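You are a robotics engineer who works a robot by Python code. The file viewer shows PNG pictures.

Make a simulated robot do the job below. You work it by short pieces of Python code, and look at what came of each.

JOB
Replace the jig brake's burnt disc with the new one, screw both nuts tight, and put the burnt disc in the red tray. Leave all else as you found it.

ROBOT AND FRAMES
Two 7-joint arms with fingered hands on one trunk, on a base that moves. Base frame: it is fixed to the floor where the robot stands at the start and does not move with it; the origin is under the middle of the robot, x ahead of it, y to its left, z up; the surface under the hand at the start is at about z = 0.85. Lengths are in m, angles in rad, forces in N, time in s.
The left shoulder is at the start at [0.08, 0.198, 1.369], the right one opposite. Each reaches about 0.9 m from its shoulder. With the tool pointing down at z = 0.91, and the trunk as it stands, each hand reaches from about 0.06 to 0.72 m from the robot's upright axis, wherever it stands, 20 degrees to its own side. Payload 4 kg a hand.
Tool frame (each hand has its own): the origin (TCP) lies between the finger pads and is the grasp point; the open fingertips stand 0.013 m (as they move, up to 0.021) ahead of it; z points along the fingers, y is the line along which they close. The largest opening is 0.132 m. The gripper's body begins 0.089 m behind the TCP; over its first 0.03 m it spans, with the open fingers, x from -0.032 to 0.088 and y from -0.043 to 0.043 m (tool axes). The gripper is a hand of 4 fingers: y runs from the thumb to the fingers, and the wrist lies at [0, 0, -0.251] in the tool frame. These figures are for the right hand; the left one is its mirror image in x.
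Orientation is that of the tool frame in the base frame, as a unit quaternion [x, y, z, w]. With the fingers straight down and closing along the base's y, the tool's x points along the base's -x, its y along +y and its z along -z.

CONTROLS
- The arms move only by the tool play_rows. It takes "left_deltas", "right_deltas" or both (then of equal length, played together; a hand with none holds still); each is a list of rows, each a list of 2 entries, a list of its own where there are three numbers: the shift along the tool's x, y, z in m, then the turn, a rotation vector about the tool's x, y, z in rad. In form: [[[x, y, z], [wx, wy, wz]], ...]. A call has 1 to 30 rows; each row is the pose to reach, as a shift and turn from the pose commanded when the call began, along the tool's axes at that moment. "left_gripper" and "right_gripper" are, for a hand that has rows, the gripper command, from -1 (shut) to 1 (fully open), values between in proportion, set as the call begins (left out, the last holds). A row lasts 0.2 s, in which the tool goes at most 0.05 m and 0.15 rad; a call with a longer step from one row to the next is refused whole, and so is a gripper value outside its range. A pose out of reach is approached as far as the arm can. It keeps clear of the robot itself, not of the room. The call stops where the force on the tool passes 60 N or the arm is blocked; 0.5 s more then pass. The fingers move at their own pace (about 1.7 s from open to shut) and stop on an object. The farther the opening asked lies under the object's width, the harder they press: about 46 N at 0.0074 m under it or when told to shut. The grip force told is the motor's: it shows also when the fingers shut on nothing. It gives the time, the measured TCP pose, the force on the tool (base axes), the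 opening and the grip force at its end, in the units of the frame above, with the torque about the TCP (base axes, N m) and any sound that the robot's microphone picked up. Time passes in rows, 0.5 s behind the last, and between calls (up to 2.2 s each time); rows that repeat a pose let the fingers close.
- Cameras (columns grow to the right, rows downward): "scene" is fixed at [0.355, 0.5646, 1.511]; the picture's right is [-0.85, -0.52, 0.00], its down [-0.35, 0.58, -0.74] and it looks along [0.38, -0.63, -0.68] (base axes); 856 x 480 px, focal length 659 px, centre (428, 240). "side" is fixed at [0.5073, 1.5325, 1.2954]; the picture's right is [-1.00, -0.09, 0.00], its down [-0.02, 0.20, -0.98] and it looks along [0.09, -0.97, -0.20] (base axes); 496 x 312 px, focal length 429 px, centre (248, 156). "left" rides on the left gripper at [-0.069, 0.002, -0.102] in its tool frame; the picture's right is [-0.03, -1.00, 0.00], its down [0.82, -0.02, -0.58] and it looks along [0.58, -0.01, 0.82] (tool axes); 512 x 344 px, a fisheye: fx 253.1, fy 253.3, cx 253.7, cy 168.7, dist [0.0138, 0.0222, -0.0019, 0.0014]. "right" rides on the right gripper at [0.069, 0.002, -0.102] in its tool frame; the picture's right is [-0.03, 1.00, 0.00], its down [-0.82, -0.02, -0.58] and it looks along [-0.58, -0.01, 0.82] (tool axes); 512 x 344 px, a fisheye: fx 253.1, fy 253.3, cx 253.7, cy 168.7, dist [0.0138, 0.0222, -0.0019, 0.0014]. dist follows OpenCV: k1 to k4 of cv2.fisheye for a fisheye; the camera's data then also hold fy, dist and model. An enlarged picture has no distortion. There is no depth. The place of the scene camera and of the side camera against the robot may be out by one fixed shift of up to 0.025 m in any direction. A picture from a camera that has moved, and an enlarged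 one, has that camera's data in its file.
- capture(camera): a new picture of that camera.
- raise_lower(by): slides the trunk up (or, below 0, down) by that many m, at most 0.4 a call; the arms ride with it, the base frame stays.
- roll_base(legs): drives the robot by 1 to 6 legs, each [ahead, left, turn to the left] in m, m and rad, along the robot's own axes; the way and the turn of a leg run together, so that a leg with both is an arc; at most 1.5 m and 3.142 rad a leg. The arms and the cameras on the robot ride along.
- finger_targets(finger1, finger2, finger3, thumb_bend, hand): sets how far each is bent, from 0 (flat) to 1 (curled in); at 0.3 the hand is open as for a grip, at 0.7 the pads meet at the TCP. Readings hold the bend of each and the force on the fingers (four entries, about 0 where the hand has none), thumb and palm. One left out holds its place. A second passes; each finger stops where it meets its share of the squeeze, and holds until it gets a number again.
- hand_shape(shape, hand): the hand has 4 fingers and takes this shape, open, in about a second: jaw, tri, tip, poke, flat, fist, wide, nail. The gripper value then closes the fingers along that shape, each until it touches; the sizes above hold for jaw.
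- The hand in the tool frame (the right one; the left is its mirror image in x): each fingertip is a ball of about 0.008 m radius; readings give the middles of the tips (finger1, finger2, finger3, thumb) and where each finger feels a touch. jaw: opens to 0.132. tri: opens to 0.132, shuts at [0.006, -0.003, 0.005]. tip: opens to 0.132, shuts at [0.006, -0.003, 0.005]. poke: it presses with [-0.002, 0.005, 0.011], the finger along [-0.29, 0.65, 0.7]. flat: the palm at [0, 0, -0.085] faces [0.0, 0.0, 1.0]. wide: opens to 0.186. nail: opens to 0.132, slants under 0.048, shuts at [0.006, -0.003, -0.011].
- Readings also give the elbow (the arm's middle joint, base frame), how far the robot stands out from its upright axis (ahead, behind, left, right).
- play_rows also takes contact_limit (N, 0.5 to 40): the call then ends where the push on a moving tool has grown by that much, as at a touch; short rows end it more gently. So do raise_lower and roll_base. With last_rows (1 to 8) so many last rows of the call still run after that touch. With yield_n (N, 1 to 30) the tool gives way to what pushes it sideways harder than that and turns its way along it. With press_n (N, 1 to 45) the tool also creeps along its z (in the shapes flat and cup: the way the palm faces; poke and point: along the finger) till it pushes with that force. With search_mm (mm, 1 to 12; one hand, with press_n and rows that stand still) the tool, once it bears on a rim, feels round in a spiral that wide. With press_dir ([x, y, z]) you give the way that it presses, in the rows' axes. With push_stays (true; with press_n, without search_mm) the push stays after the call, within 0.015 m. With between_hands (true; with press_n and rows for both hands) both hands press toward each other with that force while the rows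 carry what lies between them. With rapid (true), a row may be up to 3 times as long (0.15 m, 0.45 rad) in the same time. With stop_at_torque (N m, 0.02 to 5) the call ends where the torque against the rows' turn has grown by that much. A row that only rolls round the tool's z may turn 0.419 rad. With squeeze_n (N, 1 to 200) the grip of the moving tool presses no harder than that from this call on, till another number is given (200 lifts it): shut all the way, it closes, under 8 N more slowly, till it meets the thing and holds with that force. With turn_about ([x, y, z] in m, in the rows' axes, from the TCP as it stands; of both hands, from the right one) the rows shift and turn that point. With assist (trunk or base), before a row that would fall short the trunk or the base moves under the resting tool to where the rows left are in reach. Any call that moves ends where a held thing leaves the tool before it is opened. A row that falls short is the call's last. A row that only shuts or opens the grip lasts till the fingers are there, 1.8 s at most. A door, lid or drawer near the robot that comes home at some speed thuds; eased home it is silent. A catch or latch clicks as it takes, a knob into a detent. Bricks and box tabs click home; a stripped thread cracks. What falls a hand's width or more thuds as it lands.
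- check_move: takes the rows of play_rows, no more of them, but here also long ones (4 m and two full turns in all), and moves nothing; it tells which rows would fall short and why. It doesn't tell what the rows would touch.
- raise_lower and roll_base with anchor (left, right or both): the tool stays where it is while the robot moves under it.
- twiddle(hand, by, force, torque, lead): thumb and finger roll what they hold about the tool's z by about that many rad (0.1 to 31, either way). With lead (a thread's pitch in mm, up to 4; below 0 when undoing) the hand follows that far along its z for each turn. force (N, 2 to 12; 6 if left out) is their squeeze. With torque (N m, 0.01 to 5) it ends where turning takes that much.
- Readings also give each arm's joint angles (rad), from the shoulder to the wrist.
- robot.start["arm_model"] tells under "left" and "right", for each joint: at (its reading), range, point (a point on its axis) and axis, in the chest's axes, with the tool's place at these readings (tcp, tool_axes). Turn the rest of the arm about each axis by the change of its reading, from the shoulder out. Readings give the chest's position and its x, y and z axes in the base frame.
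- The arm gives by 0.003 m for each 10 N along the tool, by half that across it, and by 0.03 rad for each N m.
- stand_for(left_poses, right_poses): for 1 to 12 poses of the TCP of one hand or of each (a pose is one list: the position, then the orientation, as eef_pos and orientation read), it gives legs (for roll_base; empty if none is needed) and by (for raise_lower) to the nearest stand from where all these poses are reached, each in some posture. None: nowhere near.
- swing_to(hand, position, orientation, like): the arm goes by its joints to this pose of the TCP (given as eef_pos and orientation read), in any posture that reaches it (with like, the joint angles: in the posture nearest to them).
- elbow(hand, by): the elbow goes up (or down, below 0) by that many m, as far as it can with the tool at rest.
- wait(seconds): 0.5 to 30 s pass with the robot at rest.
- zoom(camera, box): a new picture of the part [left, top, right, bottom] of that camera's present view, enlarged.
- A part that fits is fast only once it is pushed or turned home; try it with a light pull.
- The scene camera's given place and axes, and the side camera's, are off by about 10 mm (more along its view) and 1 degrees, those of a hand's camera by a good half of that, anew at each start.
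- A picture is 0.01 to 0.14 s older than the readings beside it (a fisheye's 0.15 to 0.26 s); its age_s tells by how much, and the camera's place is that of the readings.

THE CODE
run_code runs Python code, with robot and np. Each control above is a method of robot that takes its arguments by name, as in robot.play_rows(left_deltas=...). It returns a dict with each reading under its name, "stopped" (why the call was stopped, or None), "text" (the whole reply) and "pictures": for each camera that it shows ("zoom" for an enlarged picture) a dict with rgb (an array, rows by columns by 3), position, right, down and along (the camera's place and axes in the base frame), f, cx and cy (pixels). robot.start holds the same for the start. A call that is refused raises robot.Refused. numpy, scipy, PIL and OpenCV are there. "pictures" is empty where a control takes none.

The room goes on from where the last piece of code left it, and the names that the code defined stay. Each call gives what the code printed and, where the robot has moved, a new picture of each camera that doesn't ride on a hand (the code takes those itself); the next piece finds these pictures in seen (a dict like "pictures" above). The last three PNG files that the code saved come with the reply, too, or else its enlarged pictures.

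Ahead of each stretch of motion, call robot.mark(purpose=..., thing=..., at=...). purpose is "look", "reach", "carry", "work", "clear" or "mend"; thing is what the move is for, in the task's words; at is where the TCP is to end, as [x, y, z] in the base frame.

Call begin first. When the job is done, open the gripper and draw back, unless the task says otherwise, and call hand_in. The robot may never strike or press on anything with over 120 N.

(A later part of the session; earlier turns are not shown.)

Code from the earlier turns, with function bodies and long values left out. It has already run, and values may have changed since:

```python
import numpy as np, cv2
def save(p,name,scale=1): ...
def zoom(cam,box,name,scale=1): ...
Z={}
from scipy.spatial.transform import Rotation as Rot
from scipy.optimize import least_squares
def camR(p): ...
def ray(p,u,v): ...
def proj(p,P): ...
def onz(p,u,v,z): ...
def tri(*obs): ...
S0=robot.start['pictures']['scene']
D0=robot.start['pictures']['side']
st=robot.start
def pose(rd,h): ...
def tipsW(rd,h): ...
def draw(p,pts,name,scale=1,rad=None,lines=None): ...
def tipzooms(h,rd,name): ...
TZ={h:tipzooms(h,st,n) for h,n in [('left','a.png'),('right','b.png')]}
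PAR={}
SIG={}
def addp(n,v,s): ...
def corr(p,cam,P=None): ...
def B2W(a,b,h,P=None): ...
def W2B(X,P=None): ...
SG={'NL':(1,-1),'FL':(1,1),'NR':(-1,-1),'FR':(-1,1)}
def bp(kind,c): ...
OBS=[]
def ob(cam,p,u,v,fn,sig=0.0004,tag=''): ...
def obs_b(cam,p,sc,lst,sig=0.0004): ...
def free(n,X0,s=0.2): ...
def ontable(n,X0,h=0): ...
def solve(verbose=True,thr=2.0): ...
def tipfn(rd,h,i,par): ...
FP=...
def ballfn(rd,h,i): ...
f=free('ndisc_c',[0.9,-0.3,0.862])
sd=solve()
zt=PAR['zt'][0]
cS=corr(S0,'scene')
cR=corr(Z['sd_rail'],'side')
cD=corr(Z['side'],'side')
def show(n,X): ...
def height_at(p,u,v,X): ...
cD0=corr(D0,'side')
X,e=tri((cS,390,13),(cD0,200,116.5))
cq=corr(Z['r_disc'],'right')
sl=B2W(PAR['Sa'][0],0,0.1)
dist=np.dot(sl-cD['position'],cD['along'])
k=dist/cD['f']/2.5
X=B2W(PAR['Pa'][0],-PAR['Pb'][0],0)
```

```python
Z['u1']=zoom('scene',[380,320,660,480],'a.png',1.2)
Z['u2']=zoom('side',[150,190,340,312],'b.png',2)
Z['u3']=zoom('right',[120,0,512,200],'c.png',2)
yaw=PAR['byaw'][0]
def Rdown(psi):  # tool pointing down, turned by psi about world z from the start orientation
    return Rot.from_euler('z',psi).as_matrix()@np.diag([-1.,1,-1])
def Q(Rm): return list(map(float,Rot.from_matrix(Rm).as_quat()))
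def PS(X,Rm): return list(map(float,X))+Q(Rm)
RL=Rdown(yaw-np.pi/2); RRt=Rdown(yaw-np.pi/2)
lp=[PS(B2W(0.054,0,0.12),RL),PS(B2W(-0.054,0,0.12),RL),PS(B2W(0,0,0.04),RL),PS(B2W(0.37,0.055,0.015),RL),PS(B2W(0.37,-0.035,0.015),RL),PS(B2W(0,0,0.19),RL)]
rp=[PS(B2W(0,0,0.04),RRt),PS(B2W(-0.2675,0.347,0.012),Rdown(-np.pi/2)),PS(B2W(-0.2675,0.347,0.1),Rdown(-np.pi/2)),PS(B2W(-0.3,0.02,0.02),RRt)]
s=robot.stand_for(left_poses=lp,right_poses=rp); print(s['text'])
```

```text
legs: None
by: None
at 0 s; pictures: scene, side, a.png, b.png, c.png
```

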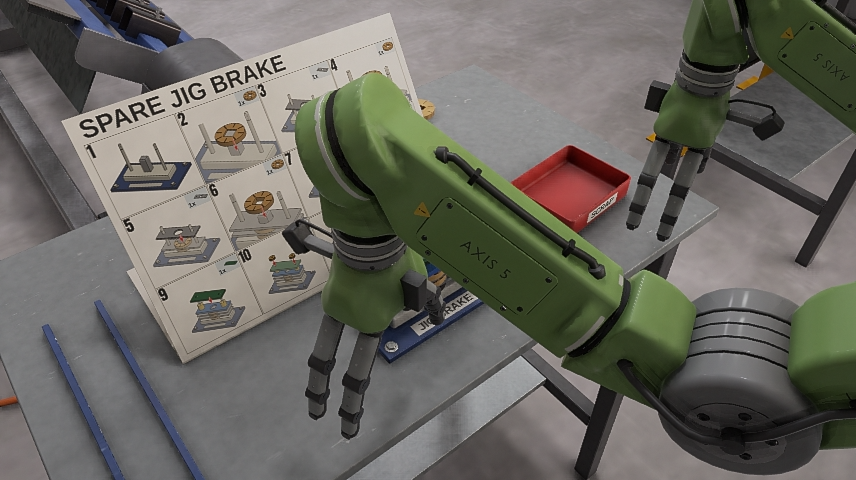

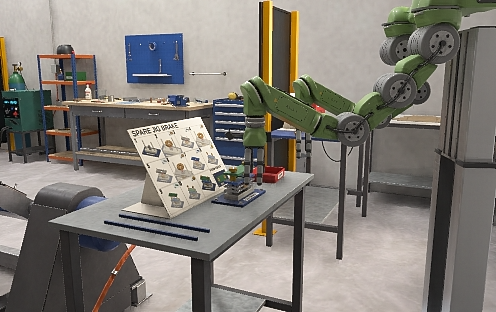

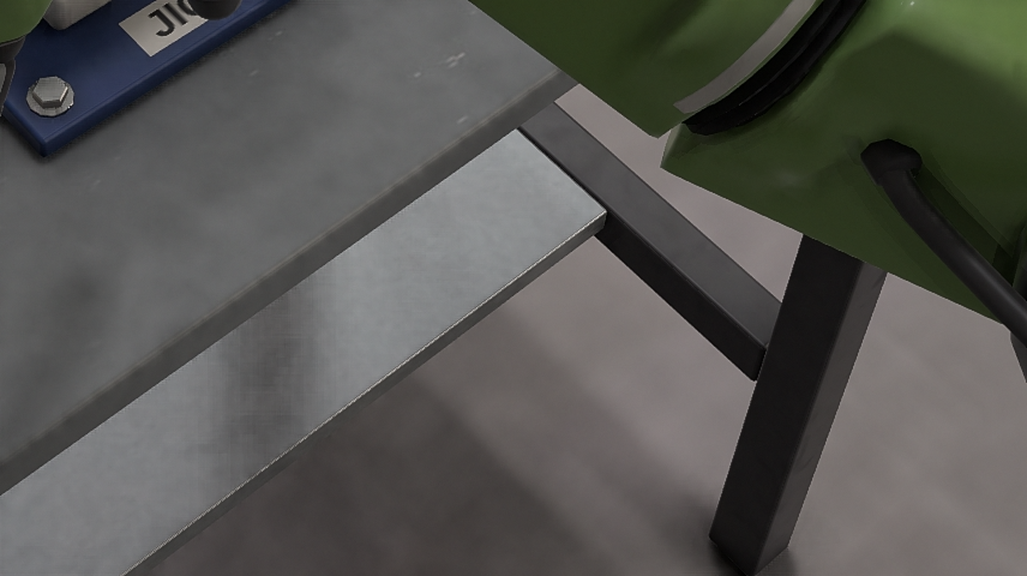

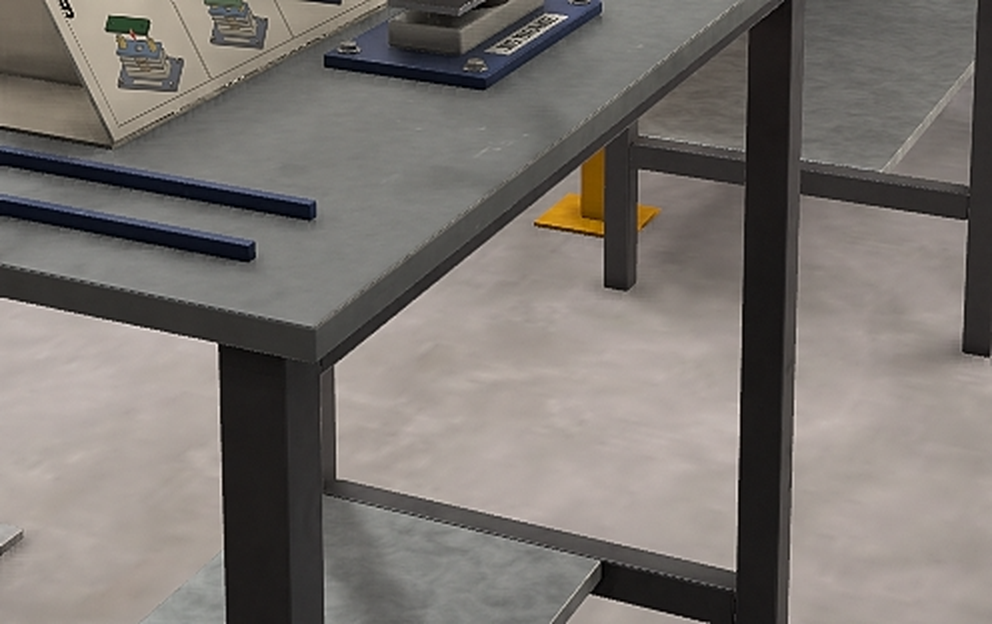

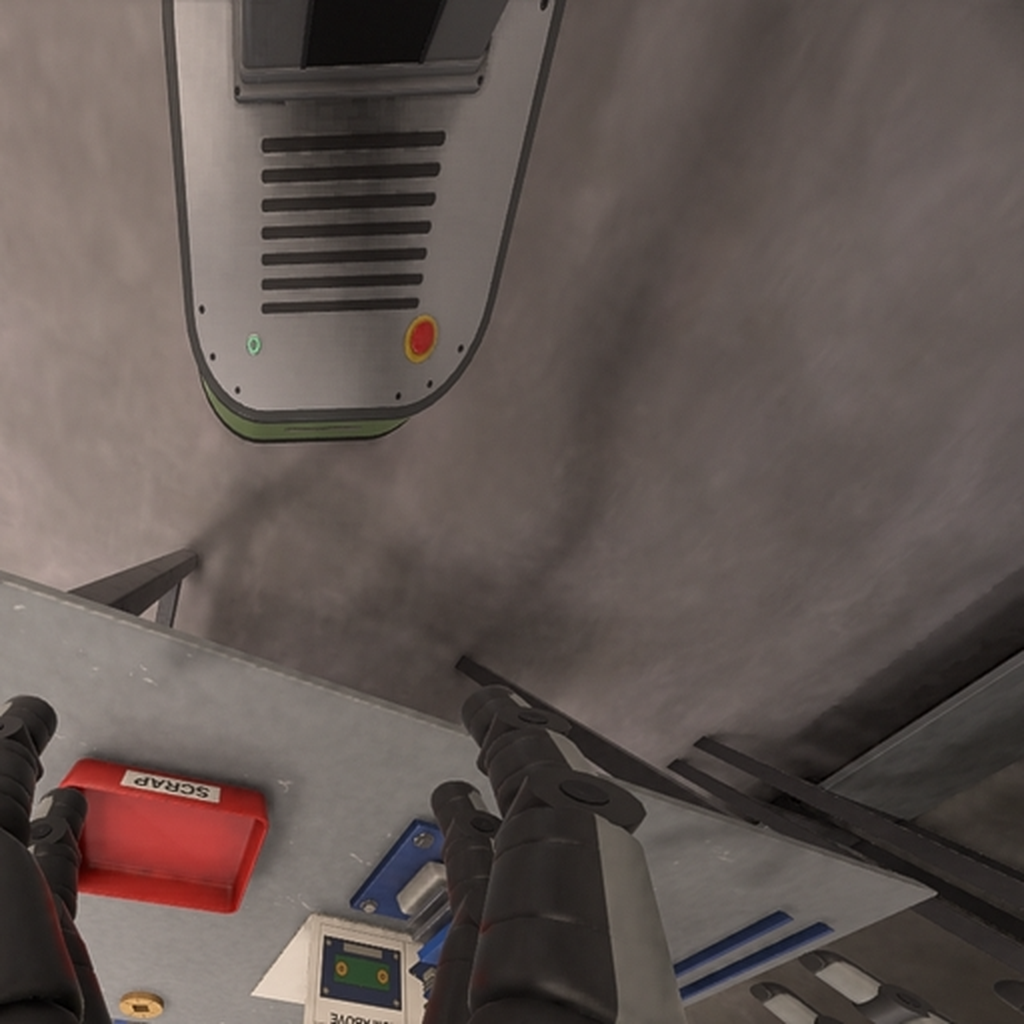

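```python
c1=corr(Z['u1'],'scene'); c2=corr(Z['u2'],'side'); c3=corr(Z['u3'],'right')
X,e=tri((c1,606/1.2,211/1.2),(c2,601/2,562/2)); show('shelf corner',X); print(e)
show('leg R foot',onz(c1,710/1.2,536/1.2,0)); show('leg R foot',onz(c1,788/1.2,548/1.2,0)); show('leg R foot',onz(c3,196/2,552/2,0));show('leg L foot',onz(c3,460/2,660/2,0))
for uv in [(255,442),(370,440)]: print('base front',onz(c3,uv[0]/2,uv[1]/2,0.03))
AM=robot.start['arm_model']
def fk(h,q):
    m=AM[h]; Rm=np.eye(3); t=np.zeros(3); pts=[];ax=[]
    for i in range(7):
        p=np.array(m['point'][i]); a=np.array(m['axis'][i]); a=a/np.linalg.norm(a)
        pts.append(Rm@p+t); ax.append(Rm@a)
        Ri=Rot.from_rotvec(a*(q[i]-m['at'][i])).as_matrix()
        t=t+Rm@(p-Ri@p); Rm=Rm@Ri
    return Rm@np.array(m['tcp'])+t, Rm@np.array(m['tool_axes']).T, np.array(pts), np.array(ax)
def ik(h,X,Rm,q0,it=150):
    q=np.array(q0,float); rg=np.array(AM[h]['range']); lo,hi=rg[:,0]+0.03,rg[:,1]-0.03
    for _ in range(it):
        p,Rc,pts,ax=fk(h,q); e=np.r_[X-p,0.3*Rot.from_matrix(Rm@Rc.T).as_rotvec()]
        if np.linalg.norm(e)<2e-4: break
        J=np.vstack([np.cross(ax,p-pts).T,0.3*ax.T])
        for _2 in range(3):
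            dq=J.T@np.linalg.solve(J@J.T+1e-4*np.eye(6),e)
            bad=((q<=lo)&(dq<0))|((q>=hi)&(dq>0))
            if not bad.any(): break
            J[:,bad]=0
        dq*=min(1,0.2/max(1e-9,np.abs(dq).max())); q=np.clip(q+dq,lo,hi)
    return q,np.linalg.norm(e)
def tochest(X,Rm,base,dz=0):
    Rz=Rot.from_euler('z',base[2]).as_matrix(); return Rz.T@(X-np.array([base[0],base[1],1.3692+dz]))-np.array([0.004,0,0]),Rz.T@Rm
for dz in [0,-0.1,-0.2]:
  for rr in [0.5,0.55,0.58,0.61,0.64]:
    X=np.array([0.0763+rr,-0.198,0.863-1.3692-dz]); q,e=ik('right',X,Rdown(-np.pi/2),AM['right']['at']); print(dz,rr,q.round(2),round(e,4))
for dz in [0,-0.1]:
  for rr in [0.2,0.25,0.3,0.4]:
   for z in [0.88,1.05]:
    X=np.array([0.0763+rr,-0.198,z-1.3692-dz]); q,e=ik('right',X,Rdown(-np.pi/2),AM['right']['at']); print(dz,rr,z,q.round(2),round(e,4))
```

```text
shelf corner [ 0.5878 -0.3288  0.2287] B [-0.4017  0.0594 -0.6223]
[0.0012, 0.0012]
leg R foot [ 0.4631 -0.287   0.    ] B [-0.4036 -0.0721 -0.851 ]
leg R foot [ 0.4154 -0.3065  0.    ] B [-0.4379 -0.1106 -0.851 ]
leg R foot [ 0.4219 -0.2778  0.    ] B [-0.4087 -0.114  -0.851 ]
leg L foot [0.7121 0.4785 0.    ] B [ 0.4011 -0.0912 -0.851 ]
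base front [ 0.2214 -0.1256  0.03  ]
base front [0.224  0.1219 0.03  ]
0 0.5 [0.   0.49 0.03 1.24 2.37 2.19 2.37] 0.0
0 0.55 [ 0.    0.72 -0.06  0.96  2.48  1.99  2.48] 0.0
0 0.58 [ 0.    0.93 -0.15  0.71  2.58  1.8   2.58] 0.0
0 0.61 [ 0.    1.13 -0.18  0.38  2.68  1.57  2.69] 0.0144
0 0.64 [ 0.    1.23 -0.24  0.27  2.73  1.46  2.73] 0.0381
-0.1 0.5 [0.   0.43 0.3  1.29 1.99 2.71 1.99] 0.0
-0.1 0.55 [0.   0.69 0.09 1.14 2.18 2.47 2.18] 0.0
-0.1 0.58 [ 0.    0.85 -0.01  0.98  2.3   2.3   2.3 ] 0.0
-0.1 0.61 [ 0.    1.05 -0.12  0.75  2.44  2.08  2.44] 0.0
-0.1 0.64 [ 0.    1.38 -0.25  0.27  2.64  1.68  2.64] 0.0119
-0.2 0.5 [0.   0.24 1.1  0.71 1.87 2.83 1.87] 0.0001
-0.2 0.55 [0.   0.58 0.65 0.82 1.89 2.81 1.89] 0.0
-0.2 0.58 [0.   0.81 0.32 0.88 1.98 2.71 1.98] 0.0
-0.2 0.61 [0.   1.04 0.05 0.83 2.16 2.5  2.16] 0.0
-0.2 0.64 [ 0.    1.34 -0.16  0.55  2.39  2.15  2.39] 0.0001
0 0.2 0.88 [ 0.   -0.5   0.18  2.27  2.11  2.55  2.11] 0.0
0 0.2 1.05 [ 0.   -1.12  1.63  1.55  1.87  2.83  1.87] 0.0552
0 0.25 0.88 [ 0.   -0.36  0.24  2.11  2.05  2.63  2.05] 0.0
0 0.25 1.05 [ 0.   -1.12  1.63  1.58  1.87  2.83  1.87] 0.0183
0 0.3 0.88 [ 0.   -0.22  0.25  1.96  2.04  2.65  2.04] 0.0
0 0.3 1.05 [ 0.   -0.9   1.63  1.37  1.87  2.83  1.87] 0.0201
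0 0.4 0.88 [0.   0.11 0.18 1.65 2.12 2.54 2.12] 0.0001
0 0.4 1.05 [ 0.   -0.35  1.59  0.81  1.87  2.83  1.87] 0.0
-0.1 0.2 0.88 [ 0.   -1.04  1.16  1.93  1.87  2.83  1.87] 0.0001
-0.1 0.2 1.05 [ 0.   -1.12  1.63  1.72  1.87  2.83  1.87] 0.1134
-0.1 0.25 0.88 [ 0.   -0.9   1.27  1.68  1.87  2.83  1.87] 0.0
-0.1 0.25 1.05 [ 0.   -1.12  1.63  1.75  1.87  2.83  1.87] 0.0909
-0.1 0.3 0.88 [ 0.   -0.71  1.29  1.47  1.87  2.83  1.87] 0.0
-0.1 0.3 1.05 [ 0.   -1.01  1.63  1.66  1.87  2.83  1.87] 0.0902
-0.1 0.4 0.88 [ 0.   -0.23  1.07  1.21  1.87  2.83  1.87] 0.0
-0.1 0.4 1.05 [ 0.   -0.17  1.63  0.68  1.87  2.83  1.87] 0.0664
at 0 s; pictures: none, as the robot has not moved
```

```python
for h in ['right']:
  for dz in [0.04,0,-0.05]:
    for z in [0.87,1.0,1.03]:
      ok=[];q=AM[h]['at']
      for rr in np.arange(0.14,0.66,0.02):
        X=np.array([0.0763+rr,-0.198,z-1.3692-dz]); q2,e=ik(h,X,Rdown(0),q,60)
        if e<5e-4: ok.append(round(rr,2)); q=q2
      print(dz,z,ok[:1],ok[-1:])
def sh(base,s): 
    c,sn=np.cos(base[2]),np.sin(base[2]); return np.array([base[0]+0.08*c-s*0.198*sn,base[1]+0.08*sn+s*0.198*c])
for hd in [yaw,-0.17,0,0.15]:
  for a0 in [-0.06,0,0.05]:
    for b0 in [-0.34,-0.37,-0.40]:
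      X=B2W(a0,b0,0); base=(X[0],X[1],hd)
      dl=[np.linalg.norm(B2W(a,b,0)[:2]-sh(base,1)) for a,b in [(0.054,0),(-0.054,0),(0.37,-0.035),(0.37,0.055),(0.2,-0.06)]]
      dr=[np.linalg.norm(B2W(a,b,0)[:2]-sh(base,-1)) for a,b in [(0,0),(-0.3,0.02),(-0.2675,0.347)]]
      print(round(hd,2),a0,b0,np.round(base,3),np.round(dl,2),np.round(dr,2))
```

```text
0.04 0.87 [np.float64(0.14)] [np.float64(0.58)]
0.04 1.0 [np.float64(0.14)] [np.float64(0.62)]
0.04 1.03 [np.float64(0.2)] [np.float64(0.62)]
0 0.87 [np.float64(0.14)] [np.float64(0.58)]
0 1.0 [np.float64(0.22)] [np.float64(0.62)]
0 1.03 [np.float64(0.36)] [np.float64(0.64)]
-0.05 0.87 [np.float64(0.14)] [np.float64(0.6)]
-0.05 1.0 [np.float64(0.4)] [np.float64(0.64)]
-0.05 1.03 [np.float64(0.44)] [np.float64(0.64)]
-0.34 -0.06 -0.34 [ 0.324  0.126 -0.338] [0.27 0.32 0.32 0.39 0.21] [0.37 0.28 0.61]
-0.34 -0.06 -0.37 [ 0.296  0.136 -0.338] [0.3  0.35 0.34 0.42 0.24] [0.39 0.31 0.64]
-0.34 -0.06 -0.4 [ 0.268  0.146 -0.338] [0.33 0.37 0.37 0.44 0.27] [0.41 0.34 0.67]
-0.34 0 -0.34 [ 0.344  0.183 -0.338] [0.3  0.36 0.28 0.36 0.2 ] [0.33 0.3  0.61]
-0.34 0 -0.37 [ 0.316  0.193 -0.338] [0.32 0.38 0.31 0.39 0.23] [0.35 0.33 0.64]
-0.34 0 -0.4 [ 0.288  0.203 -0.338] [0.35 0.41 0.33 0.41 0.26] [0.38 0.35 0.67]
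-0.34 0.05 -0.34 [ 0.361  0.23  -0.338] [0.32 0.4  0.26 0.34 0.21] [0.3  0.32 0.62]
-0.34 0.05 -0.37 [ 0.333  0.24  -0.338] [0.35 0.42 0.28 0.37 0.23] [0.33 0.35 0.65]
-0.34 0.05 -0.4 [ 0.304  0.25  -0.338] [0.37 0.44 0.31 0.39 0.26] [0.35 0.37 0.68]
-0.17 -0.06 -0.34 [ 0.324  0.126 -0.17 ] [0.31 0.36 0.34 0.41 0.24] [0.33 0.25 0.58]
-0.17 -0.06 -0.37 [ 0.296  0.136 -0.17 ] [0.34 0.38 0.36 0.44 0.27] [0.35 0.28 0.61]
-0.17 -0.06 -0.4 [ 0.268  0.146 -0.17 ] [0.37 0.41 0.39 0.47 0.3 ] [0.38 0.31 0.64]
-0.17 0 -0.34 [ 0.344  0.183 -0.17 ] [0.33 0.39 0.31 0.38 0.23] [0.29 0.27 0.58]
-0.17 0 -0.37 [ 0.316  0.193 -0.17 ] [0.36 0.42 0.33 0.41 0.26] [0.32 0.3  0.61]
-0.17 0 -0.4 [ 0.288  0.203 -0.17 ] [0.39 0.44 0.36 0.44 0.29] [0.34 0.33 0.64]
-0.17 0.05 -0.34 [ 0.361  0.23  -0.17 ] [0.36 0.43 0.28 0.37 0.24] [0.26 0.3  0.59]
-0.17 0.05 -0.37 [ 0.333  0.24  -0.17 ] [0.38 0.45 0.31 0.4  0.27] [0.29 0.32 0.62]
-0.17 0.05 -0.4 [ 0.304  0.25  -0.17 ] [0.41 0.47 0.34 0.42 0.3 ] [0.32 0.35 0.65]
0 -0.06 -0.34 [0.324 0.126 0.   ] [0.34 0.39 0.37 0.44 0.27] [0.3  0.23 0.55]
0 -0.06 -0.37 [0.296 0.136 0.   ] [0.37 0.42 0.39 0.47 0.3 ] [0.32 0.26 0.58]
0 -0.06 -0.4 [0.268 0.146 0.   ] [0.4  0.44 0.42 0.5  0.33] [0.34 0.29 0.61]
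0 0 -0.34 [0.344 0.183 0.   ] [0.37 0.42 0.33 0.42 0.27] [0.26 0.26 0.56]
0 0 -0.37 [0.316 0.193 0.   ] [0.39 0.45 0.36 0.44 0.3 ] [0.28 0.29 0.59]
0 0 -0.4 [0.288 0.203 0.   ] [0.42 0.47 0.39 0.47 0.33] [0.3  0.31 0.62]
0 0.05 -0.34 [0.361 0.23  0.   ] [0.39 0.46 0.31 0.4  0.28] [0.23 0.29 0.57]
0 0.05 -0.37 [0.333 0.24  0.   ] [0.42 0.48 0.34 0.43 0.31] [0.25 0.31 0.6 ]
0 0.05 -0.4 [0.304 0.25  0.   ] [0.44 0.5  0.37 0.46 0.34] [0.28 0.34 0.63]
0.15 -0.06 -0.34 [0.324 0.126 0.15 ] [0.38 0.42 0.39 0.47 0.31] [0.26 0.22 0.53]
0.15 -0.06 -0.37 [0.296 0.136 0.15 ] [0.4  0.44 0.42 0.5  0.34] [0.29 0.25 0.56]
0.15 -0.06 -0.4 [0.268 0.146 0.15 ] [0.43 0.47 0.44 0.52 0.37] [0.31 0.28 0.59]
0.15 0 -0.34 [0.344 0.183 0.15 ] [0.4  0.45 0.36 0.45 0.3 ] [0.22 0.26 0.54]
0.15 0 -0.37 [0.316 0.193 0.15 ] [0.42 0.47 0.39 0.47 0.33] [0.25 0.28 0.57]
0.15 0 -0.4 [0.288 0.203 0.15 ] [0.45 0.5  0.42 0.5  0.36] [0.27 0.3  0.6 ]
0.15 0.05 -0.34 [0.361 0.23  0.15 ] [0.42 0.48 0.34 0.43 0.31] [0.2  0.29 0.55]
0.15 0.05 -0.37 [0.333 0.24  0.15 ] [0.44 0.5  0.37 0.46 0.34] [0.22 0.31 0.58]
0.15 0.05 -0.4 [0.304 0.25  0.15 ] [0.47 0.53 0.4  0.49 0.37] [0.25 0.33 0.61]
at 0 s; pictures: none, as the robot has not moved
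```

```python
from scipy.spatial.transform import Slerp
ST={'rd':robot.start}
def upd(r):
    ST['rd']={**ST['rd'],**{k:v for k,v in r.items() if k!='pictures'}}; return r
def cur(h): return pose(ST['rd'],h)
def path(X0,R0,wps,acc=0.014,wmax=0.14,n=None):
    # wps: (X,R,speed per row,blend radius)
    Xs=[np.array(X0,float)]+[np.array(w[0],float) for w in wps]; Rs=[R0]+[w[1] for w in wps]
    Ls=[max(np.linalg.norm(Xs[i+1]-Xs[i]),1e-5) for i in range(len(wps))]; S=np.r_[0,np.cumsum(Ls)]
    sl=Slerp(S,Rot.from_matrix(np.array(Rs)))
    s=np.linspace(0,S[-1],1200); Xa=np.array(Xs)
    lin=lambda t:np.c_[[np.interp(t,S,Xa[:,k]) for k in range(3)]].T
    Pp=lin(s); vm=np.array([wps[min(np.searchsorted(S,t,side='right')-1,len(wps)-1)][2] for t in s])
    for i in range(1,len(wps)):
        b=min(wps[i-1][3],Ls[i-1]*(0.5 if i>1 else 1),Ls[i]*(0.5 if i<len(wps)-1 else 1))
        if b>0:
            m=np.abs(s-S[i])<b; t=((s[m]-S[i]+b)/(2*b))[:,None]
            A,C=lin(np.array([S[i]-b,S[i]+b])); Pp[m]=(1-t)**2*A+2*t*(1-t)*Xs[i]+t**2*C
    RR=sl(s); ds=np.maximum(np.linalg.norm(np.diff(Pp,axis=0),axis=1),1e-9); da=(RR[:-1].inv()*RR[1:]).magnitude()
    de=np.maximum(ds,da*0.048/wmax); v=np.minimum(vm[1:]*de/ds,0.048)
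    v[0]=min(v[0],0.002); v[-1]=min(v[-1],0.001)
    for i in range(1,len(v)): v[i]=min(v[i],np.sqrt(v[i-1]**2+2*acc*de[i]))
    for i in range(len(v)-2,-1,-1): v[i]=min(v[i],np.sqrt(v[i+1]**2+2*acc*0.7*de[i]))
    T=np.r_[0,np.cumsum(de/v)]; N=max(int(np.ceil(T[-1])),n or 1)
    tt=np.linspace(0,T[-1],N+1)[1:]; ss=np.minimum(np.interp(tt,T,s),S[-1])
    return [(np.array([np.interp(t,s,Pp[:,k]) for k in range(3)]),sl(t).as_matrix()) for t in ss]
def rows(X0,R0,pp): return [[list(map(float,R0.T@(X-X0))),list(map(float,Rot.from_matrix(R0.T@Rm).as_rotvec()))] for X,Rm in pp]
def brief(r,h):
    X,Rm=pose(r,h); 
    psi=np.arctan2(-Rm[0,1],Rm[1,1])
    print(h,'t',r['time'],'stop',r['stopped'],'B',W2B(X),'psi-yaw',round((psi-PAR['byaw'][0]),4),'tilt',Rm[:2,2],'F',r[h+'_force'],'T',r[h+'_ft_torque'],'w',r[h+'_grip_width'],'g',r[h+'_grasp_force'],'ff',r[h+'_finger forces'])
    for ln in r['text'].split('\n'):
        k=ln.split(':')[0]
        if not (k.startswith('left_') or k.startswith('right_') or k in('time','trunk travel left (down, up)','robot x, y, heading','stands out','chest position','chest axes')) or (k.startswith(h) and 'touch' in k): print('   |',ln)
def go(h,wps,grip=None,hold=0,quiet=False,**kw):
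    X0,R0=cur(h); pp=path(X0,R0,wps); pp+= [pp[-1]]*hold
    assert len(pp)<=30,len(pp)
    a={h+'_deltas':rows(X0,R0,pp)}
    if grip is not None: a[h+'_gripper']=float(grip)
    r=upd(robot.play_rows(**a,**kw))
    if not quiet: brief(r,h)
    return r
def gv(w): return float(np.clip(2*w/0.132-1,-1,1))
yaw=PAR['byaw'][0]; RL=Rdown(yaw-np.pi/2); RRt=Rdown(yaw+np.pi/2)
DR=np.array([0.32,0.12,0])
XL=B2W(0.035,-0.012,0.175)-DR; XR=B2W(-0.29,0.0,0.15)-DR
pl=path(*cur('left'),[(XL,RL,0.048,0)]); pr=path(*cur('right'),[(XR,RRt,0.048,0)],n=len(pl))
print(len(pl),len(pr),XL,XR)
c=robot.check_move(left_deltas=rows(*cur('left'),pl),right_deltas=rows(*cur('right'),pr)); print(c['text'])
```

```text
19 19 [ 0.3454 -0.0131  1.026 ] [ 0.2488 -0.3237  1.001 ]
right hand would fall short: row 9, 10, 11, 12, 13, 14, 15, 16, 17, 18, 19 (row 9: the arm would meet the robot's body; short by 0.01 m and 0.052 rad; no clear posture reaches the last pose from here; it does with the base 0.071 m ahead and 0.071 to the left; it does with the tool turned by [-0.489, 0.175, 0.0] rad about the base axes; with assist the robot looks for a place from which the rows are in reach)
left fingertips at the last pose, as now bent (base frame): [[0.408, -0.054, 1.022], [0.42, -0.02, 1.022], [0.28, 0.029, 1.022], [0.268, -0.005, 1.022]]
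right fingertips at the last pose, as now bent (base frame): [[0.173, -0.317, 0.996], [0.184, -0.283, 0.996], [0.324, -0.331, 0.996], [0.312, -0.365, 0.996]]
at 0 s; pictures: scene, side
```

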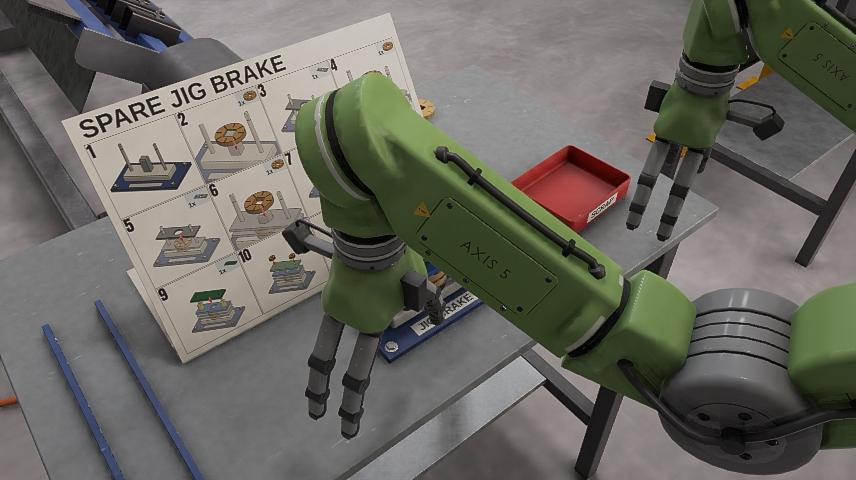

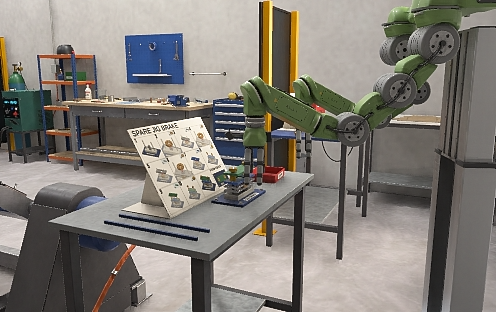

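```python
def chk(h,poses,base,other=None):
    Rz=Rot.from_euler('z',base[2]).as_matrix(); o=np.array([base[0],base[1],0])
    pp=[(Rz.T@(X-o),Rz.T@Rm) for X,Rm in poses]
    a={h+'_deltas':rows(*cur(h),pp)}
    if other:
        h2='left' if h=='right' else 'right'
        a[h2+'_deltas']=rows(*cur(h2),[(Rz.T@(other[0]-o),Rz.T@other[1])]*len(pp))
    t=robot.check_move(**a)['text']
    return ' / '.join(l[:170] for l in t.split('\n') if 'fingertips' not in l)
Rn=Rdown(np.pi/2)
for base in [(0.32,0.12,0),(0.30,0.12,0),(0.30,0.15,0),(0.31,0.16,-0.1),(0.30,0.18,0),(0.28,0.12,0)]:
    print(base)
    print('  wait',chk('right',[(B2W(-0.29,0.07,0.13),RRt)],base))
    print('  R',chk('right',[(B2W(-0.25,0.07,0.13),RRt),(B2W(0,0,0.15),RRt),(B2W(0,0,0.04),RRt),(B2W(0,0,0.15),RRt),(B2W(-0.29,0.03,0.10),RRt),(B2W(-0.29,0.03,0.015),RRt),(B2W(-0.29,0.03,0.10),RRt),(B2W(-0.2675,0.347,0.1),Rn),(B2W(-0.2675,0.347,0.012),Rn)],base,(B2W(0.37,0.0,0.13),RL)))
    print('  L',chk('left',[(B2W(0.05,0,0.17),RL),(B2W(-0.054,0,0.16),RL),(B2W(0,0,0.04),RL),(B2W(0,0,0.15),RL),(B2W(0.19,-0.08,0.15),RL),(B2W(0.19,-0.08,0.01),RL),(B2W(0.25,-0.08,0.01),RL),(B2W(0.37,-0.035,0.1),RL),(B2W(0.37,-0.035,0.01),RL),(B2W(0.37,0.055,0.01),RL)],base,(B2W(-0.29,0.07,0.13),RRt)))
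```

```text
(0.32, 0.12, 0)
  wait right hand would fall short: row 1 (row 1: the arm would meet the robot's body; short by 0.134 m and 0.681 rad; the last pose is in reach with the trunk moved by 0.05 m; 
  R right hand would fall short: row 1, 2, 5, 6, 7, 8, 9 (row 1: the arm would meet the robot's body; short by 0.093 m and 0.559 rad; another posture of the arm reaches the l
  L right hand would fall short: row 1, 2, 3, 4, 5, 6, 7, 8, 9, 10 (row 1: the arm would meet the robot's body; short by 0.134 m and 0.681 rad; the last pose is in reach with
(0.3, 0.12, 0)
  wait right hand would fall short: row 1 (row 1: the arm would meet the robot's body; short by 0.127 m and 0.663 rad; another posture of the arm reaches the last pose; with ass
  R right hand would fall short: row 1, 2, 5, 6, 7, 8, 9 (row 1: the arm would meet the robot's body; short by 0.086 m and 0.541 rad; another posture of the arm reaches the l
  L right hand would fall short: row 1, 2, 3, 4, 5, 6, 7, 8, 9, 10 (row 1: the arm would meet the robot's body; short by 0.124 m and 0.663 rad; another posture of the arm rea
(0.3, 0.15, 0)
  wait right hand would fall short: row 1 (row 1: the arm would meet the robot's body; short by 0.154 m and 0.733 rad; another posture of the arm reaches the last pose; with ass
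  R right hand would fall short: row 1, 2, 3, 5, 6, 7, 8, 9 (row 1: the arm would meet the robot's body; short by 0.115 m and 0.646 rad; another posture of the arm reaches th
  L right hand would fall short: row 1 (row 1: the arm would meet the robot's body; short by 0.155 m and 0.733 rad; another posture of the arm reaches the last pose; with ass
(0.31, 0.16, -0.1)
  wait right hand would fall short: row 1 (row 1: the arm would meet the robot's body; short by 0.123 m and 0.716 rad; another posture of the arm reaches the last pose; with ass
  R right hand would fall short: row 1, 2, 3, 4, 5 (row 1: the arm would meet the robot's body; short by 0.083 m and 0.576 rad; another posture of the arm reaches the last po
  L right hand would fall short: row 1 (row 1: the arm would meet the robot's body; short by 0.122 m and 0.716 rad; another posture of the arm reaches the last pose; with ass
(0.3, 0.18, 0)
  wait right hand would fall short: row 1 (row 1: the arm would meet the robot's body; short by 0.182 m and 0.768 rad; another posture of the arm reaches the last pose; with ass
  R right hand would fall short: row 1, 2, 3, 5, 6, 7, 8, 9 (row 1: the arm would meet the robot's body; short by 0.143 m and 0.716 rad; another posture of the arm reaches th
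  L right hand would fall short: row 1 (row 1: the arm would meet the robot's body; short by 0.183 m and 0.785 rad; another posture of the arm reaches the last pose; with ass
(0.28, 0.12, 0)
  wait right hand would fall short: row 1 (row 1: the arm would meet the robot's body; short by 0.12 m and 0.646 rad; another posture of the arm reaches the last pose; with assi
  R right hand would fall short: row 1, 2, 3, 5, 6, 7, 8, 9 (row 1: the arm would meet the robot's body; short by 0.078 m and 0.524 rad; another posture of the arm reaches th
  L right hand would fall short: row 1 (row 1: the arm would meet the robot's body; short by 0.119 m and 0.663 rad; another posture of the arm reaches the last pose; with ass
at 0 s; pictures: scene, side
```

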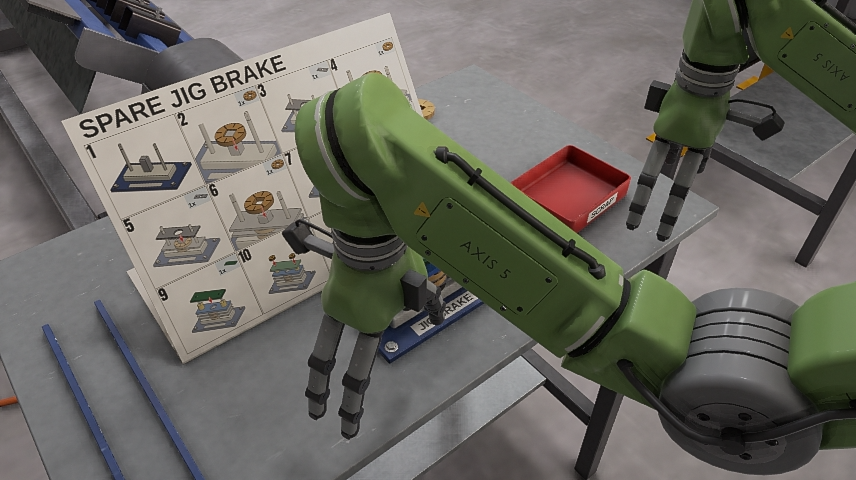

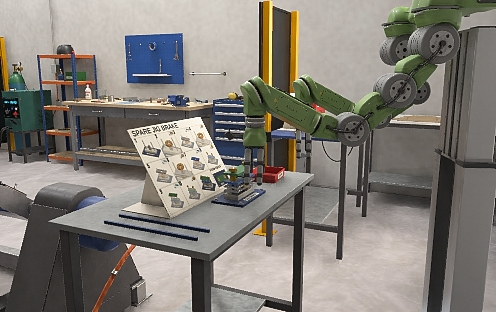

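```python
def chk2(h,poses):
    X0,R0=cur(h); t=robot.check_move(**{h+'_deltas':rows(X0,R0,poses)})['text']
    return ' / '.join(l[:260] for l in t.split('\n') if 'fingertips' not in l)
for X in [(0.33,-0.33,0.98),(0.33,-0.33,0.93),(0.33,-0.33,0.88),(0.42,-0.3,0.98),(0.42,-0.3,0.93),(0.35,-0.05,1.0),(0.35,-0.05,0.95),(0.27,-0.33,0.9)]:
    for psi in [0,yaw+np.pi/2]:
        print(X,round(psi,2),chk2('right',[(np.array(X),Rdown(psi))]))
```

```text
(0.33, -0.33, 0.98) 0 right hand would fall short: row 1 (row 1: the arm would meet the robot's body; short by 0.109 m and 0.0 rad; the last pose is in reach with the trunk moved by 0.05 m; with assist the robot looks for a place from which the rows are in reach)
(0.33, -0.33, 0.98) 1.23 right hand would fall short: row 1 (row 1: the arm would meet the robot's body; short by 0.113 m and 0.628 rad; the last pose is in reach with the trunk moved by 0.05 m; with assist the robot looks for a place from which the rows are in reach)
(0.33, -0.33, 0.93) 0 every row is in reach
(0.33, -0.33, 0.93) 1.23 right hand would fall short: row 1 (row 1: the arm would meet the robot's body; short by 0.115 m and 0.628 rad; another posture of the arm reaches the last pose; with assist the robot looks for a place from which the rows are in reach)
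(0.33, -0.33, 0.88) 0 every row is in reach
(0.33, -0.33, 0.88) 1.23 every row is in reach
(0.42, -0.3, 0.98) 0 every row is in reach
(0.42, -0.3, 0.98) 1.23 every row is in reach
(0.42, -0.3, 0.93) 0 every row is in reach
(0.42, -0.3, 0.93) 1.23 every row is in reach
(0.35, -0.05, 1.0) 0 every row is in reach
(0.35, -0.05, 1.0) 1.23 every row is in reach
(0.35, -0.05, 0.95) 0 every row is in reach
(0.35, -0.05, 0.95) 1.23 every row is in reach
(0.27, -0.33, 0.9) 0 right hand would fall short: row 1 (row 1: the arm would meet the robot's body; short by 0.139 m and 0.0 rad; another posture of the arm reaches the last pose; with assist the robot looks for a place from which the rows are in reach)
(0.27, -0.33, 0.9) 1.23 right hand would fall short: row 1 (row 1: the arm would meet the robot's body; short by 0.143 m and 0.646 rad; another posture of the arm reaches the last pose; with assist the robot looks for a place from which the rows are in reach)
at 0 s; pictures: scene, side
```

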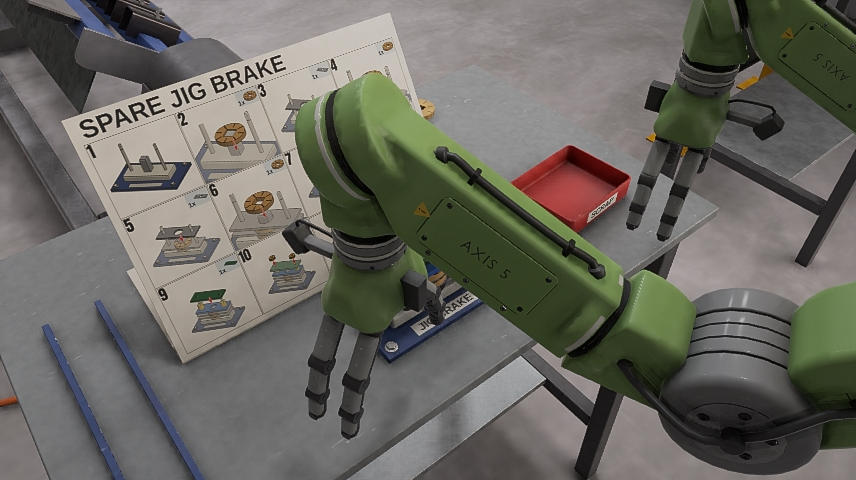

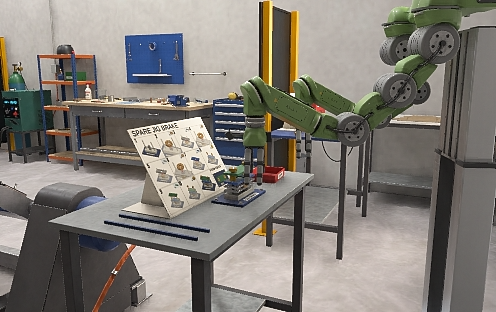

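```python
def rel(poses,base,dz):
    Rz=Rot.from_euler('z',base[2]).as_matrix(); o=np.array([base[0],base[1],dz])
    return [(Rz.T@(X-o),Rz.T@Rm) for X,Rm in poses]
def chk3(lp,rp,base,dz):
    n=max(len(lp),len(rp)); lp=lp+[lp[-1]]*(n-len(lp)); rp=rp+[rp[-1]]*(n-len(rp))
    t=robot.check_move(left_deltas=rows(*cur('left'),rel(lp,base,dz)),right_deltas=rows(*cur('right'),rel(rp,base,dz)))['text']
    return ' / '.join(l[:200] for l in t.split('\n') if 'fingertips' not in l)
WAIT=(B2W(-0.27,0.08,0.11),RRt)
for base,dz in [((0.30,0.065,0),0.05),((0.29,0.06,0),0.04),((0.30,0.07,-0.08),0.05),((0.28,0.06,0.0),0.03)]:
    print(base,dz)
    print('  R',chk3([(B2W(0.37,0.0,0.13),RL)],[WAIT,(B2W(-0.15,0,0.15),RRt),(B2W(0,0,0.15),RRt),(B2W(0,0,0.04),RRt),(B2W(0,0,0.15),RRt),(B2W(-0.15,0,0.14),RRt),(B2W(-0.28,0.025,0.07),RRt),(B2W(-0.28,0.025,0.015),RRt),(B2W(-0.28,0.025,0.08),RRt),(B2W(-0.2675,0.347,0.08),Rn),(B2W(-0.2675,0.347,0.012),Rn),(B2W(-0.2675,0.347,0.08),Rn),(B2W(-0.25,0.02,0.12),RRt),(B2W(0,0,0.15),RRt)],base,dz))
    print('  L',chk3([(B2W(0.05,0,0.18),RL),(B2W(-0.054,0,0.17),RL),(B2W(0,0,0.04),RL),(B2W(0,0,0.16),RL),(B2W(0.19,-0.08,0.15),RL),(B2W(0.19,-0.08,0.01),RL),(B2W(0.25,-0.08,0.01),RL),(B2W(0.37,-0.035,0.1),RL),(B2W(0.37,-0.035,0.01),RL),(B2W(0.37,0.055,0.01),RL),(B2W(0.37,0.055,0.16),RL),(B2W(0,0,0.16),RL)],[WAIT],base,dz))
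```

```text
(0.3, 0.065, 0) 0.05
  R right hand would fall short: row 1, 7 (row 1: the arm would meet the robot's body; short by 0.055 m and 0.367 rad; another posture of the arm reaches the last pose; with assist the robot looks for a p
  L right hand would fall short: row 1 (row 1: the arm would meet the robot's body; short by 0.055 m and 0.367 rad; another posture of the arm reaches the last pose; with assist the robot looks for a plac
(0.29, 0.06, 0) 0.04
  R right hand would fall short: row 1, 7 (row 1: the arm would meet the robot's body; short by 0.049 m and 0.349 rad; another posture of the arm reaches the last pose; with assist the robot looks for a p
  L right hand would fall short: row 1 (row 1: the arm would meet the robot's body; short by 0.049 m and 0.349 rad; another posture of the arm reaches the last pose; with assist the robot looks for a plac
(0.3, 0.07, -0.08) 0.05
  R right hand would fall short: row 1, 7 (row 1: the arm would meet the robot's body; short by 0.023 m and 0.209 rad; another posture of the arm reaches the last pose; with assist the robot looks for a p
  L left hand would fall short: row 5 (row 5: the arm would meet the robot's body; short by 0.011 m and 0.0 rad; another posture of the arm reaches the last pose; with assist the robot looks for a place f / right hand would fall short: row 1 (row 1: the arm would meet the robot's body; short by 0.023 m and 0.209 rad; another posture of the arm reaches the last pose; with assist the robot looks for a plac
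(0.28, 0.06, 0.0) 0.03
  R right hand would fall short: row 1, 7, 13 (row 1: the arm would meet the robot's body; short by 0.042 m and 0.332 rad; another posture of the arm reaches the last pose; with assist the robot looks for
  L right hand would fall short: row 1 (row 1: the arm would meet the robot's body; short by 0.042 m and 0.332 rad; another posture of the arm reaches the last pose; with assist the robot looks for a plac
at 0 s; pictures: scene, side
```

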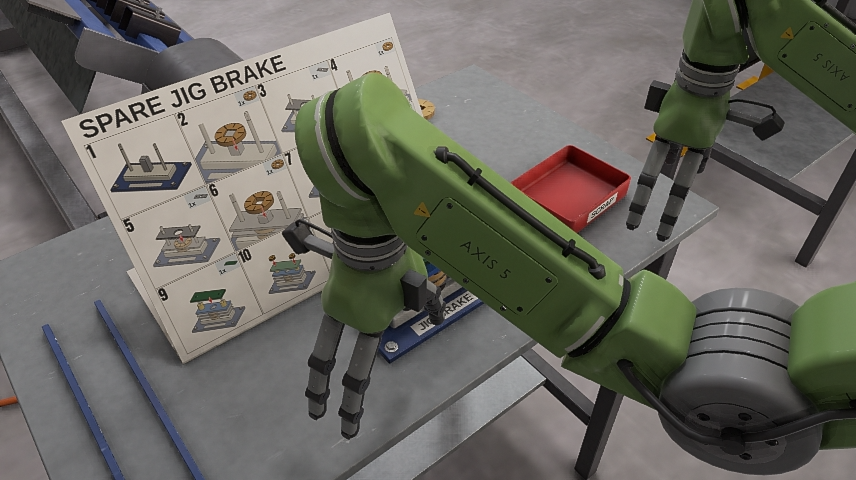

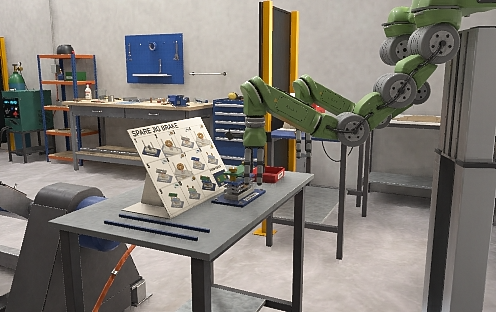

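```python
WAIT=(B2W(-0.28,0.15,0.12),RRt)
for base,dz in [((0.27,0.055,0),0.04),((0.26,0.055,0),0.03),((0.25,0.055,0),0.0),((0.27,0.055,0),0.0),((0.27,0.06,-0.05),0.04),((0.27,0.055,0),0.055)]:
    print(base,dz)
    print('  R',chk3([(B2W(0.37,0.0,0.13),RL)],[WAIT,(B2W(-0.24,0.03,0.14),RRt),(B2W(-0.15,0,0.15),RRt),(B2W(0,0,0.15),RRt),(B2W(0,0,0.04),RRt),(B2W(0,0,0.15),RRt),(B2W(-0.15,0,0.14),RRt),(B2W(-0.275,0.025,0.07),RRt),(B2W(-0.275,0.025,0.015),RRt),(B2W(-0.275,0.025,0.07),RRt),(B2W(-0.2675,0.347,0.08),Rn),(B2W(-0.2675,0.347,0.012),Rn),(B2W(-0.2675,0.347,0.08),Rn),(B2W(-0.24,0.03,0.12),RRt),(B2W(0,0,0.15),RRt)],base,dz))
    print('  L',chk3([(B2W(0.05,0,0.18),RL),(B2W(-0.054,0,0.17),RL),(B2W(0,0,0.04),RL),(B2W(0,0,0.16),RL),(B2W(0.19,-0.08,0.15),RL),(B2W(0.19,-0.08,0.01),RL),(B2W(0.25,-0.08,0.01),RL),(B2W(0.37,-0.035,0.1),RL),(B2W(0.37,-0.035,0.01),RL),(B2W(0.37,0.055,0.01),RL),(B2W(0.37,0.055,0.16),RL),(B2W(0,0,0.16),RL)],[WAIT],base,dz))
```

```text
(0.27, 0.055, 0) 0.04
  R right hand would fall short: row 2 (row 2: the arm would meet the robot's body; short by 0.072 m and 0.0 rad; another posture of the arm reaches the last pose; with assist the robot looks for a place 
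  L every row is in reach
(0.26, 0.055, 0) 0.03
  R right hand would fall short: row 2 (row 2: the arm would meet the robot's body; short by 0.064 m and 0.0 rad; another posture of the arm reaches the last pose; with assist the robot looks for a place 
  L every row is in reach
(0.25, 0.055, 0) 0.0
  R right hand would fall short: row 2, 8 (row 2: the arm would meet the robot's body; short by 0.062 m and 0.0 rad; another posture of the arm reaches the last pose; with assist the robot looks for a pla
  L every row is in reach
(0.27, 0.055, 0) 0.0
  R right hand would fall short: row 2, 3, 4, 5, 8 (row 2: the arm would meet the robot's body; short by 0.082 m and 0.0 rad; another posture of the arm reaches the last pose; with assist the robot looks 
  L every row is in reach
(0.27, 0.06, -0.05) 0.04
  R right hand would fall short: row 2, 8, 12 (row 2: the arm would meet the robot's body; short by 0.062 m and 0.0 rad; another posture of the arm reaches the last pose; with assist the robot looks for a
  L every row is in reach
(0.27, 0.055, 0) 0.055
  R right hand would fall short: row 2, 12 (row 2: the arm would meet the robot's body; short by 0.062 m and 0.0 rad; another posture of the arm reaches the last pose; with assist the robot looks for a pl
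  L every row is in reach
at 0 s; pictures: scene, side
```

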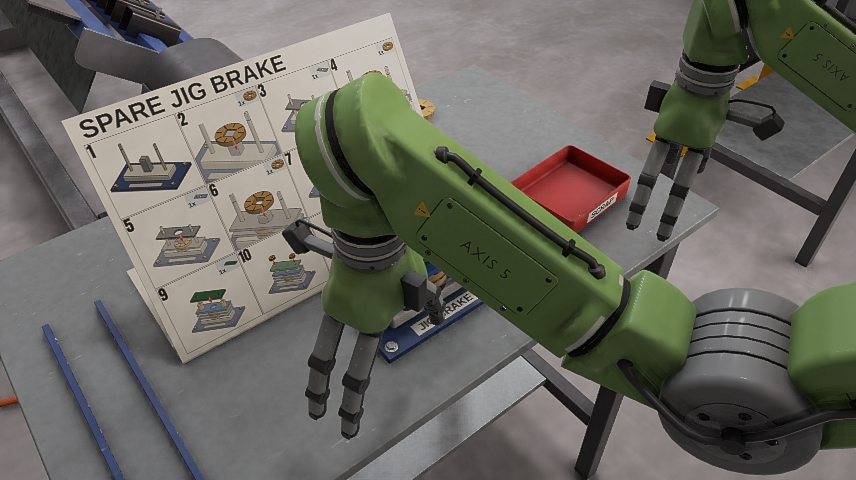

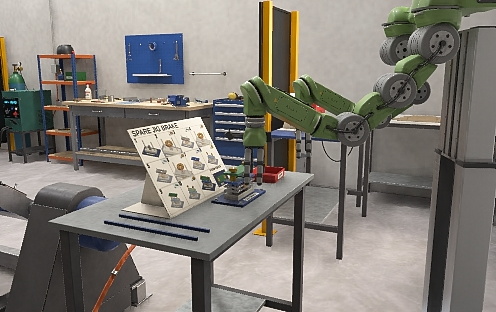

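```python
DR=np.array([0.26,0.055,0])
robot.mark(purpose='reach',thing='left nut',at=list(map(float,B2W(0.054,0,0.12))))
r=upd(robot.hand_shape(shape='tip',hand='left')); print(r['left_fingertips'],r['left_grip_width'])
r=upd(robot.raise_lower(by=0.03))
XL=B2W(0.045,-0.005,0.175)-DR; XR=B2W(-0.28,0.15,0.16)-DR
pl=path(*cur('left'),[(XL,RL,0.048,0)]); pr=path(*cur('right'),[(XR,RRt,0.048,0)],n=len(pl))
a=dict(left_deltas=rows(*cur('left'),pl),right_deltas=rows(*cur('right'),pr))
c=robot.check_move(**a); print(c['text'])
if 'every row' in c['text']:
    r=upd(robot.play_rows(**a,left_gripper=gv(0.056))); print(r['text'])
    PIC={'l1':robot.capture(camera='left')['pictures']['left'],'r1':robot.capture(camera='right')['pictures']['right']}
    save(PIC['l1'],'a.png',2); save(PIC['r1'],'b.png',2)
```

```text
[[-0.0177, 0.0742, 0.0048], [0.0183, 0.0739, 0.0052], [0.0184, -0.074, 0.0052], [-0.0178, -0.0739, 0.005]] 0.1322
every row is in reach
left fingertips at the last pose, as now bent (base frame): [[0.477, 0.017, 1.021], [0.489, 0.051, 1.021], [0.35, 0.1, 1.021], [0.338, 0.066, 1.021]]
right fingertips at the last pose, as now bent (base frame): [[0.376, -0.292, 1.007], [0.388, -0.258, 1.007], [0.527, -0.307, 1.007], [0.516, -0.341, 1.007]]
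time: 6.9
left_eef_pos: [0.4132, 0.057, 1.026]
left_orientation: [0.815, 0.58, 0.003, 0.001]
left_force: [0.8, 0.3, 0.4]
left_ft_torque: [0.0, 0.03, 0.01]
left_grip_width: 0.0556
left_grasp_force: 0.0
left_shape: tip
left_bend: [0.53, 0.53, 0.53, 0.53]
left_finger forces: [0.0, 0.0, 0.0, 0.0, 0.0, 0.0]
left_fingertips: [[-0.0186, 0.035, 0.0053], [0.0175, 0.0348, 0.0057], [0.0176, -0.0346, 0.0046], [-0.0179, -0.0354, 0.0044]]
left_joint angles: [-0.401, -0.464, 1.29, 1.246, 1.309, -2.88, 1.377]
left_elbow: [0.1488, 0.1676, 1.1642]
right_eef_pos: [0.4516, -0.3006, 1.0115]
right_orientation: [-0.579, 0.815, 0.001, 0.002]
right_force: [-0.2, -0.2, 0.6]
right_ft_torque: [0.03, -0.03, 0.01]
right_grip_width: 0.132
right_grasp_force: 0.1
right_shape: jaw
right_bend: [0.3, 0.3, 0.3, 0.3]
right_finger forces: [0.0, 0.0, 0.1, 0.1, 0.1, 0.0]
right_fingertips: [[0.0186, 0.0745, 0.0046], [-0.0178, 0.0737, 0.0048], [-0.018, -0.0738, 0.0048], [0.0175, -0.0743, 0.0049]]
right_joint angles: [0.271, -0.473, 1.475, 0.925, 2.164, 2.494, -0.913]
right_elbow: [0.1621, -0.2227, 1.1911]
left joints allow a turn about the tool's z of: [4.363, -1.92]
right joints allow a turn about the tool's z of: [4.189, -2.094]
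trunk travel left (down, up): [-0.809, 0.031]
robot x, y, heading: [-0.0005, -0.0011, -0.002]
stands out: [0.538, 0.275, 0.3, 0.392]
chest position: [0.0018, -0.001, 1.3995]
chest axes: [[1.0, 0.0, -0.0014], [0.0, 1.0, 0.0004], [0.0014, -0.0004, 1.0]]
at 7 s; pictures: scene, side, a.png, b.png
```

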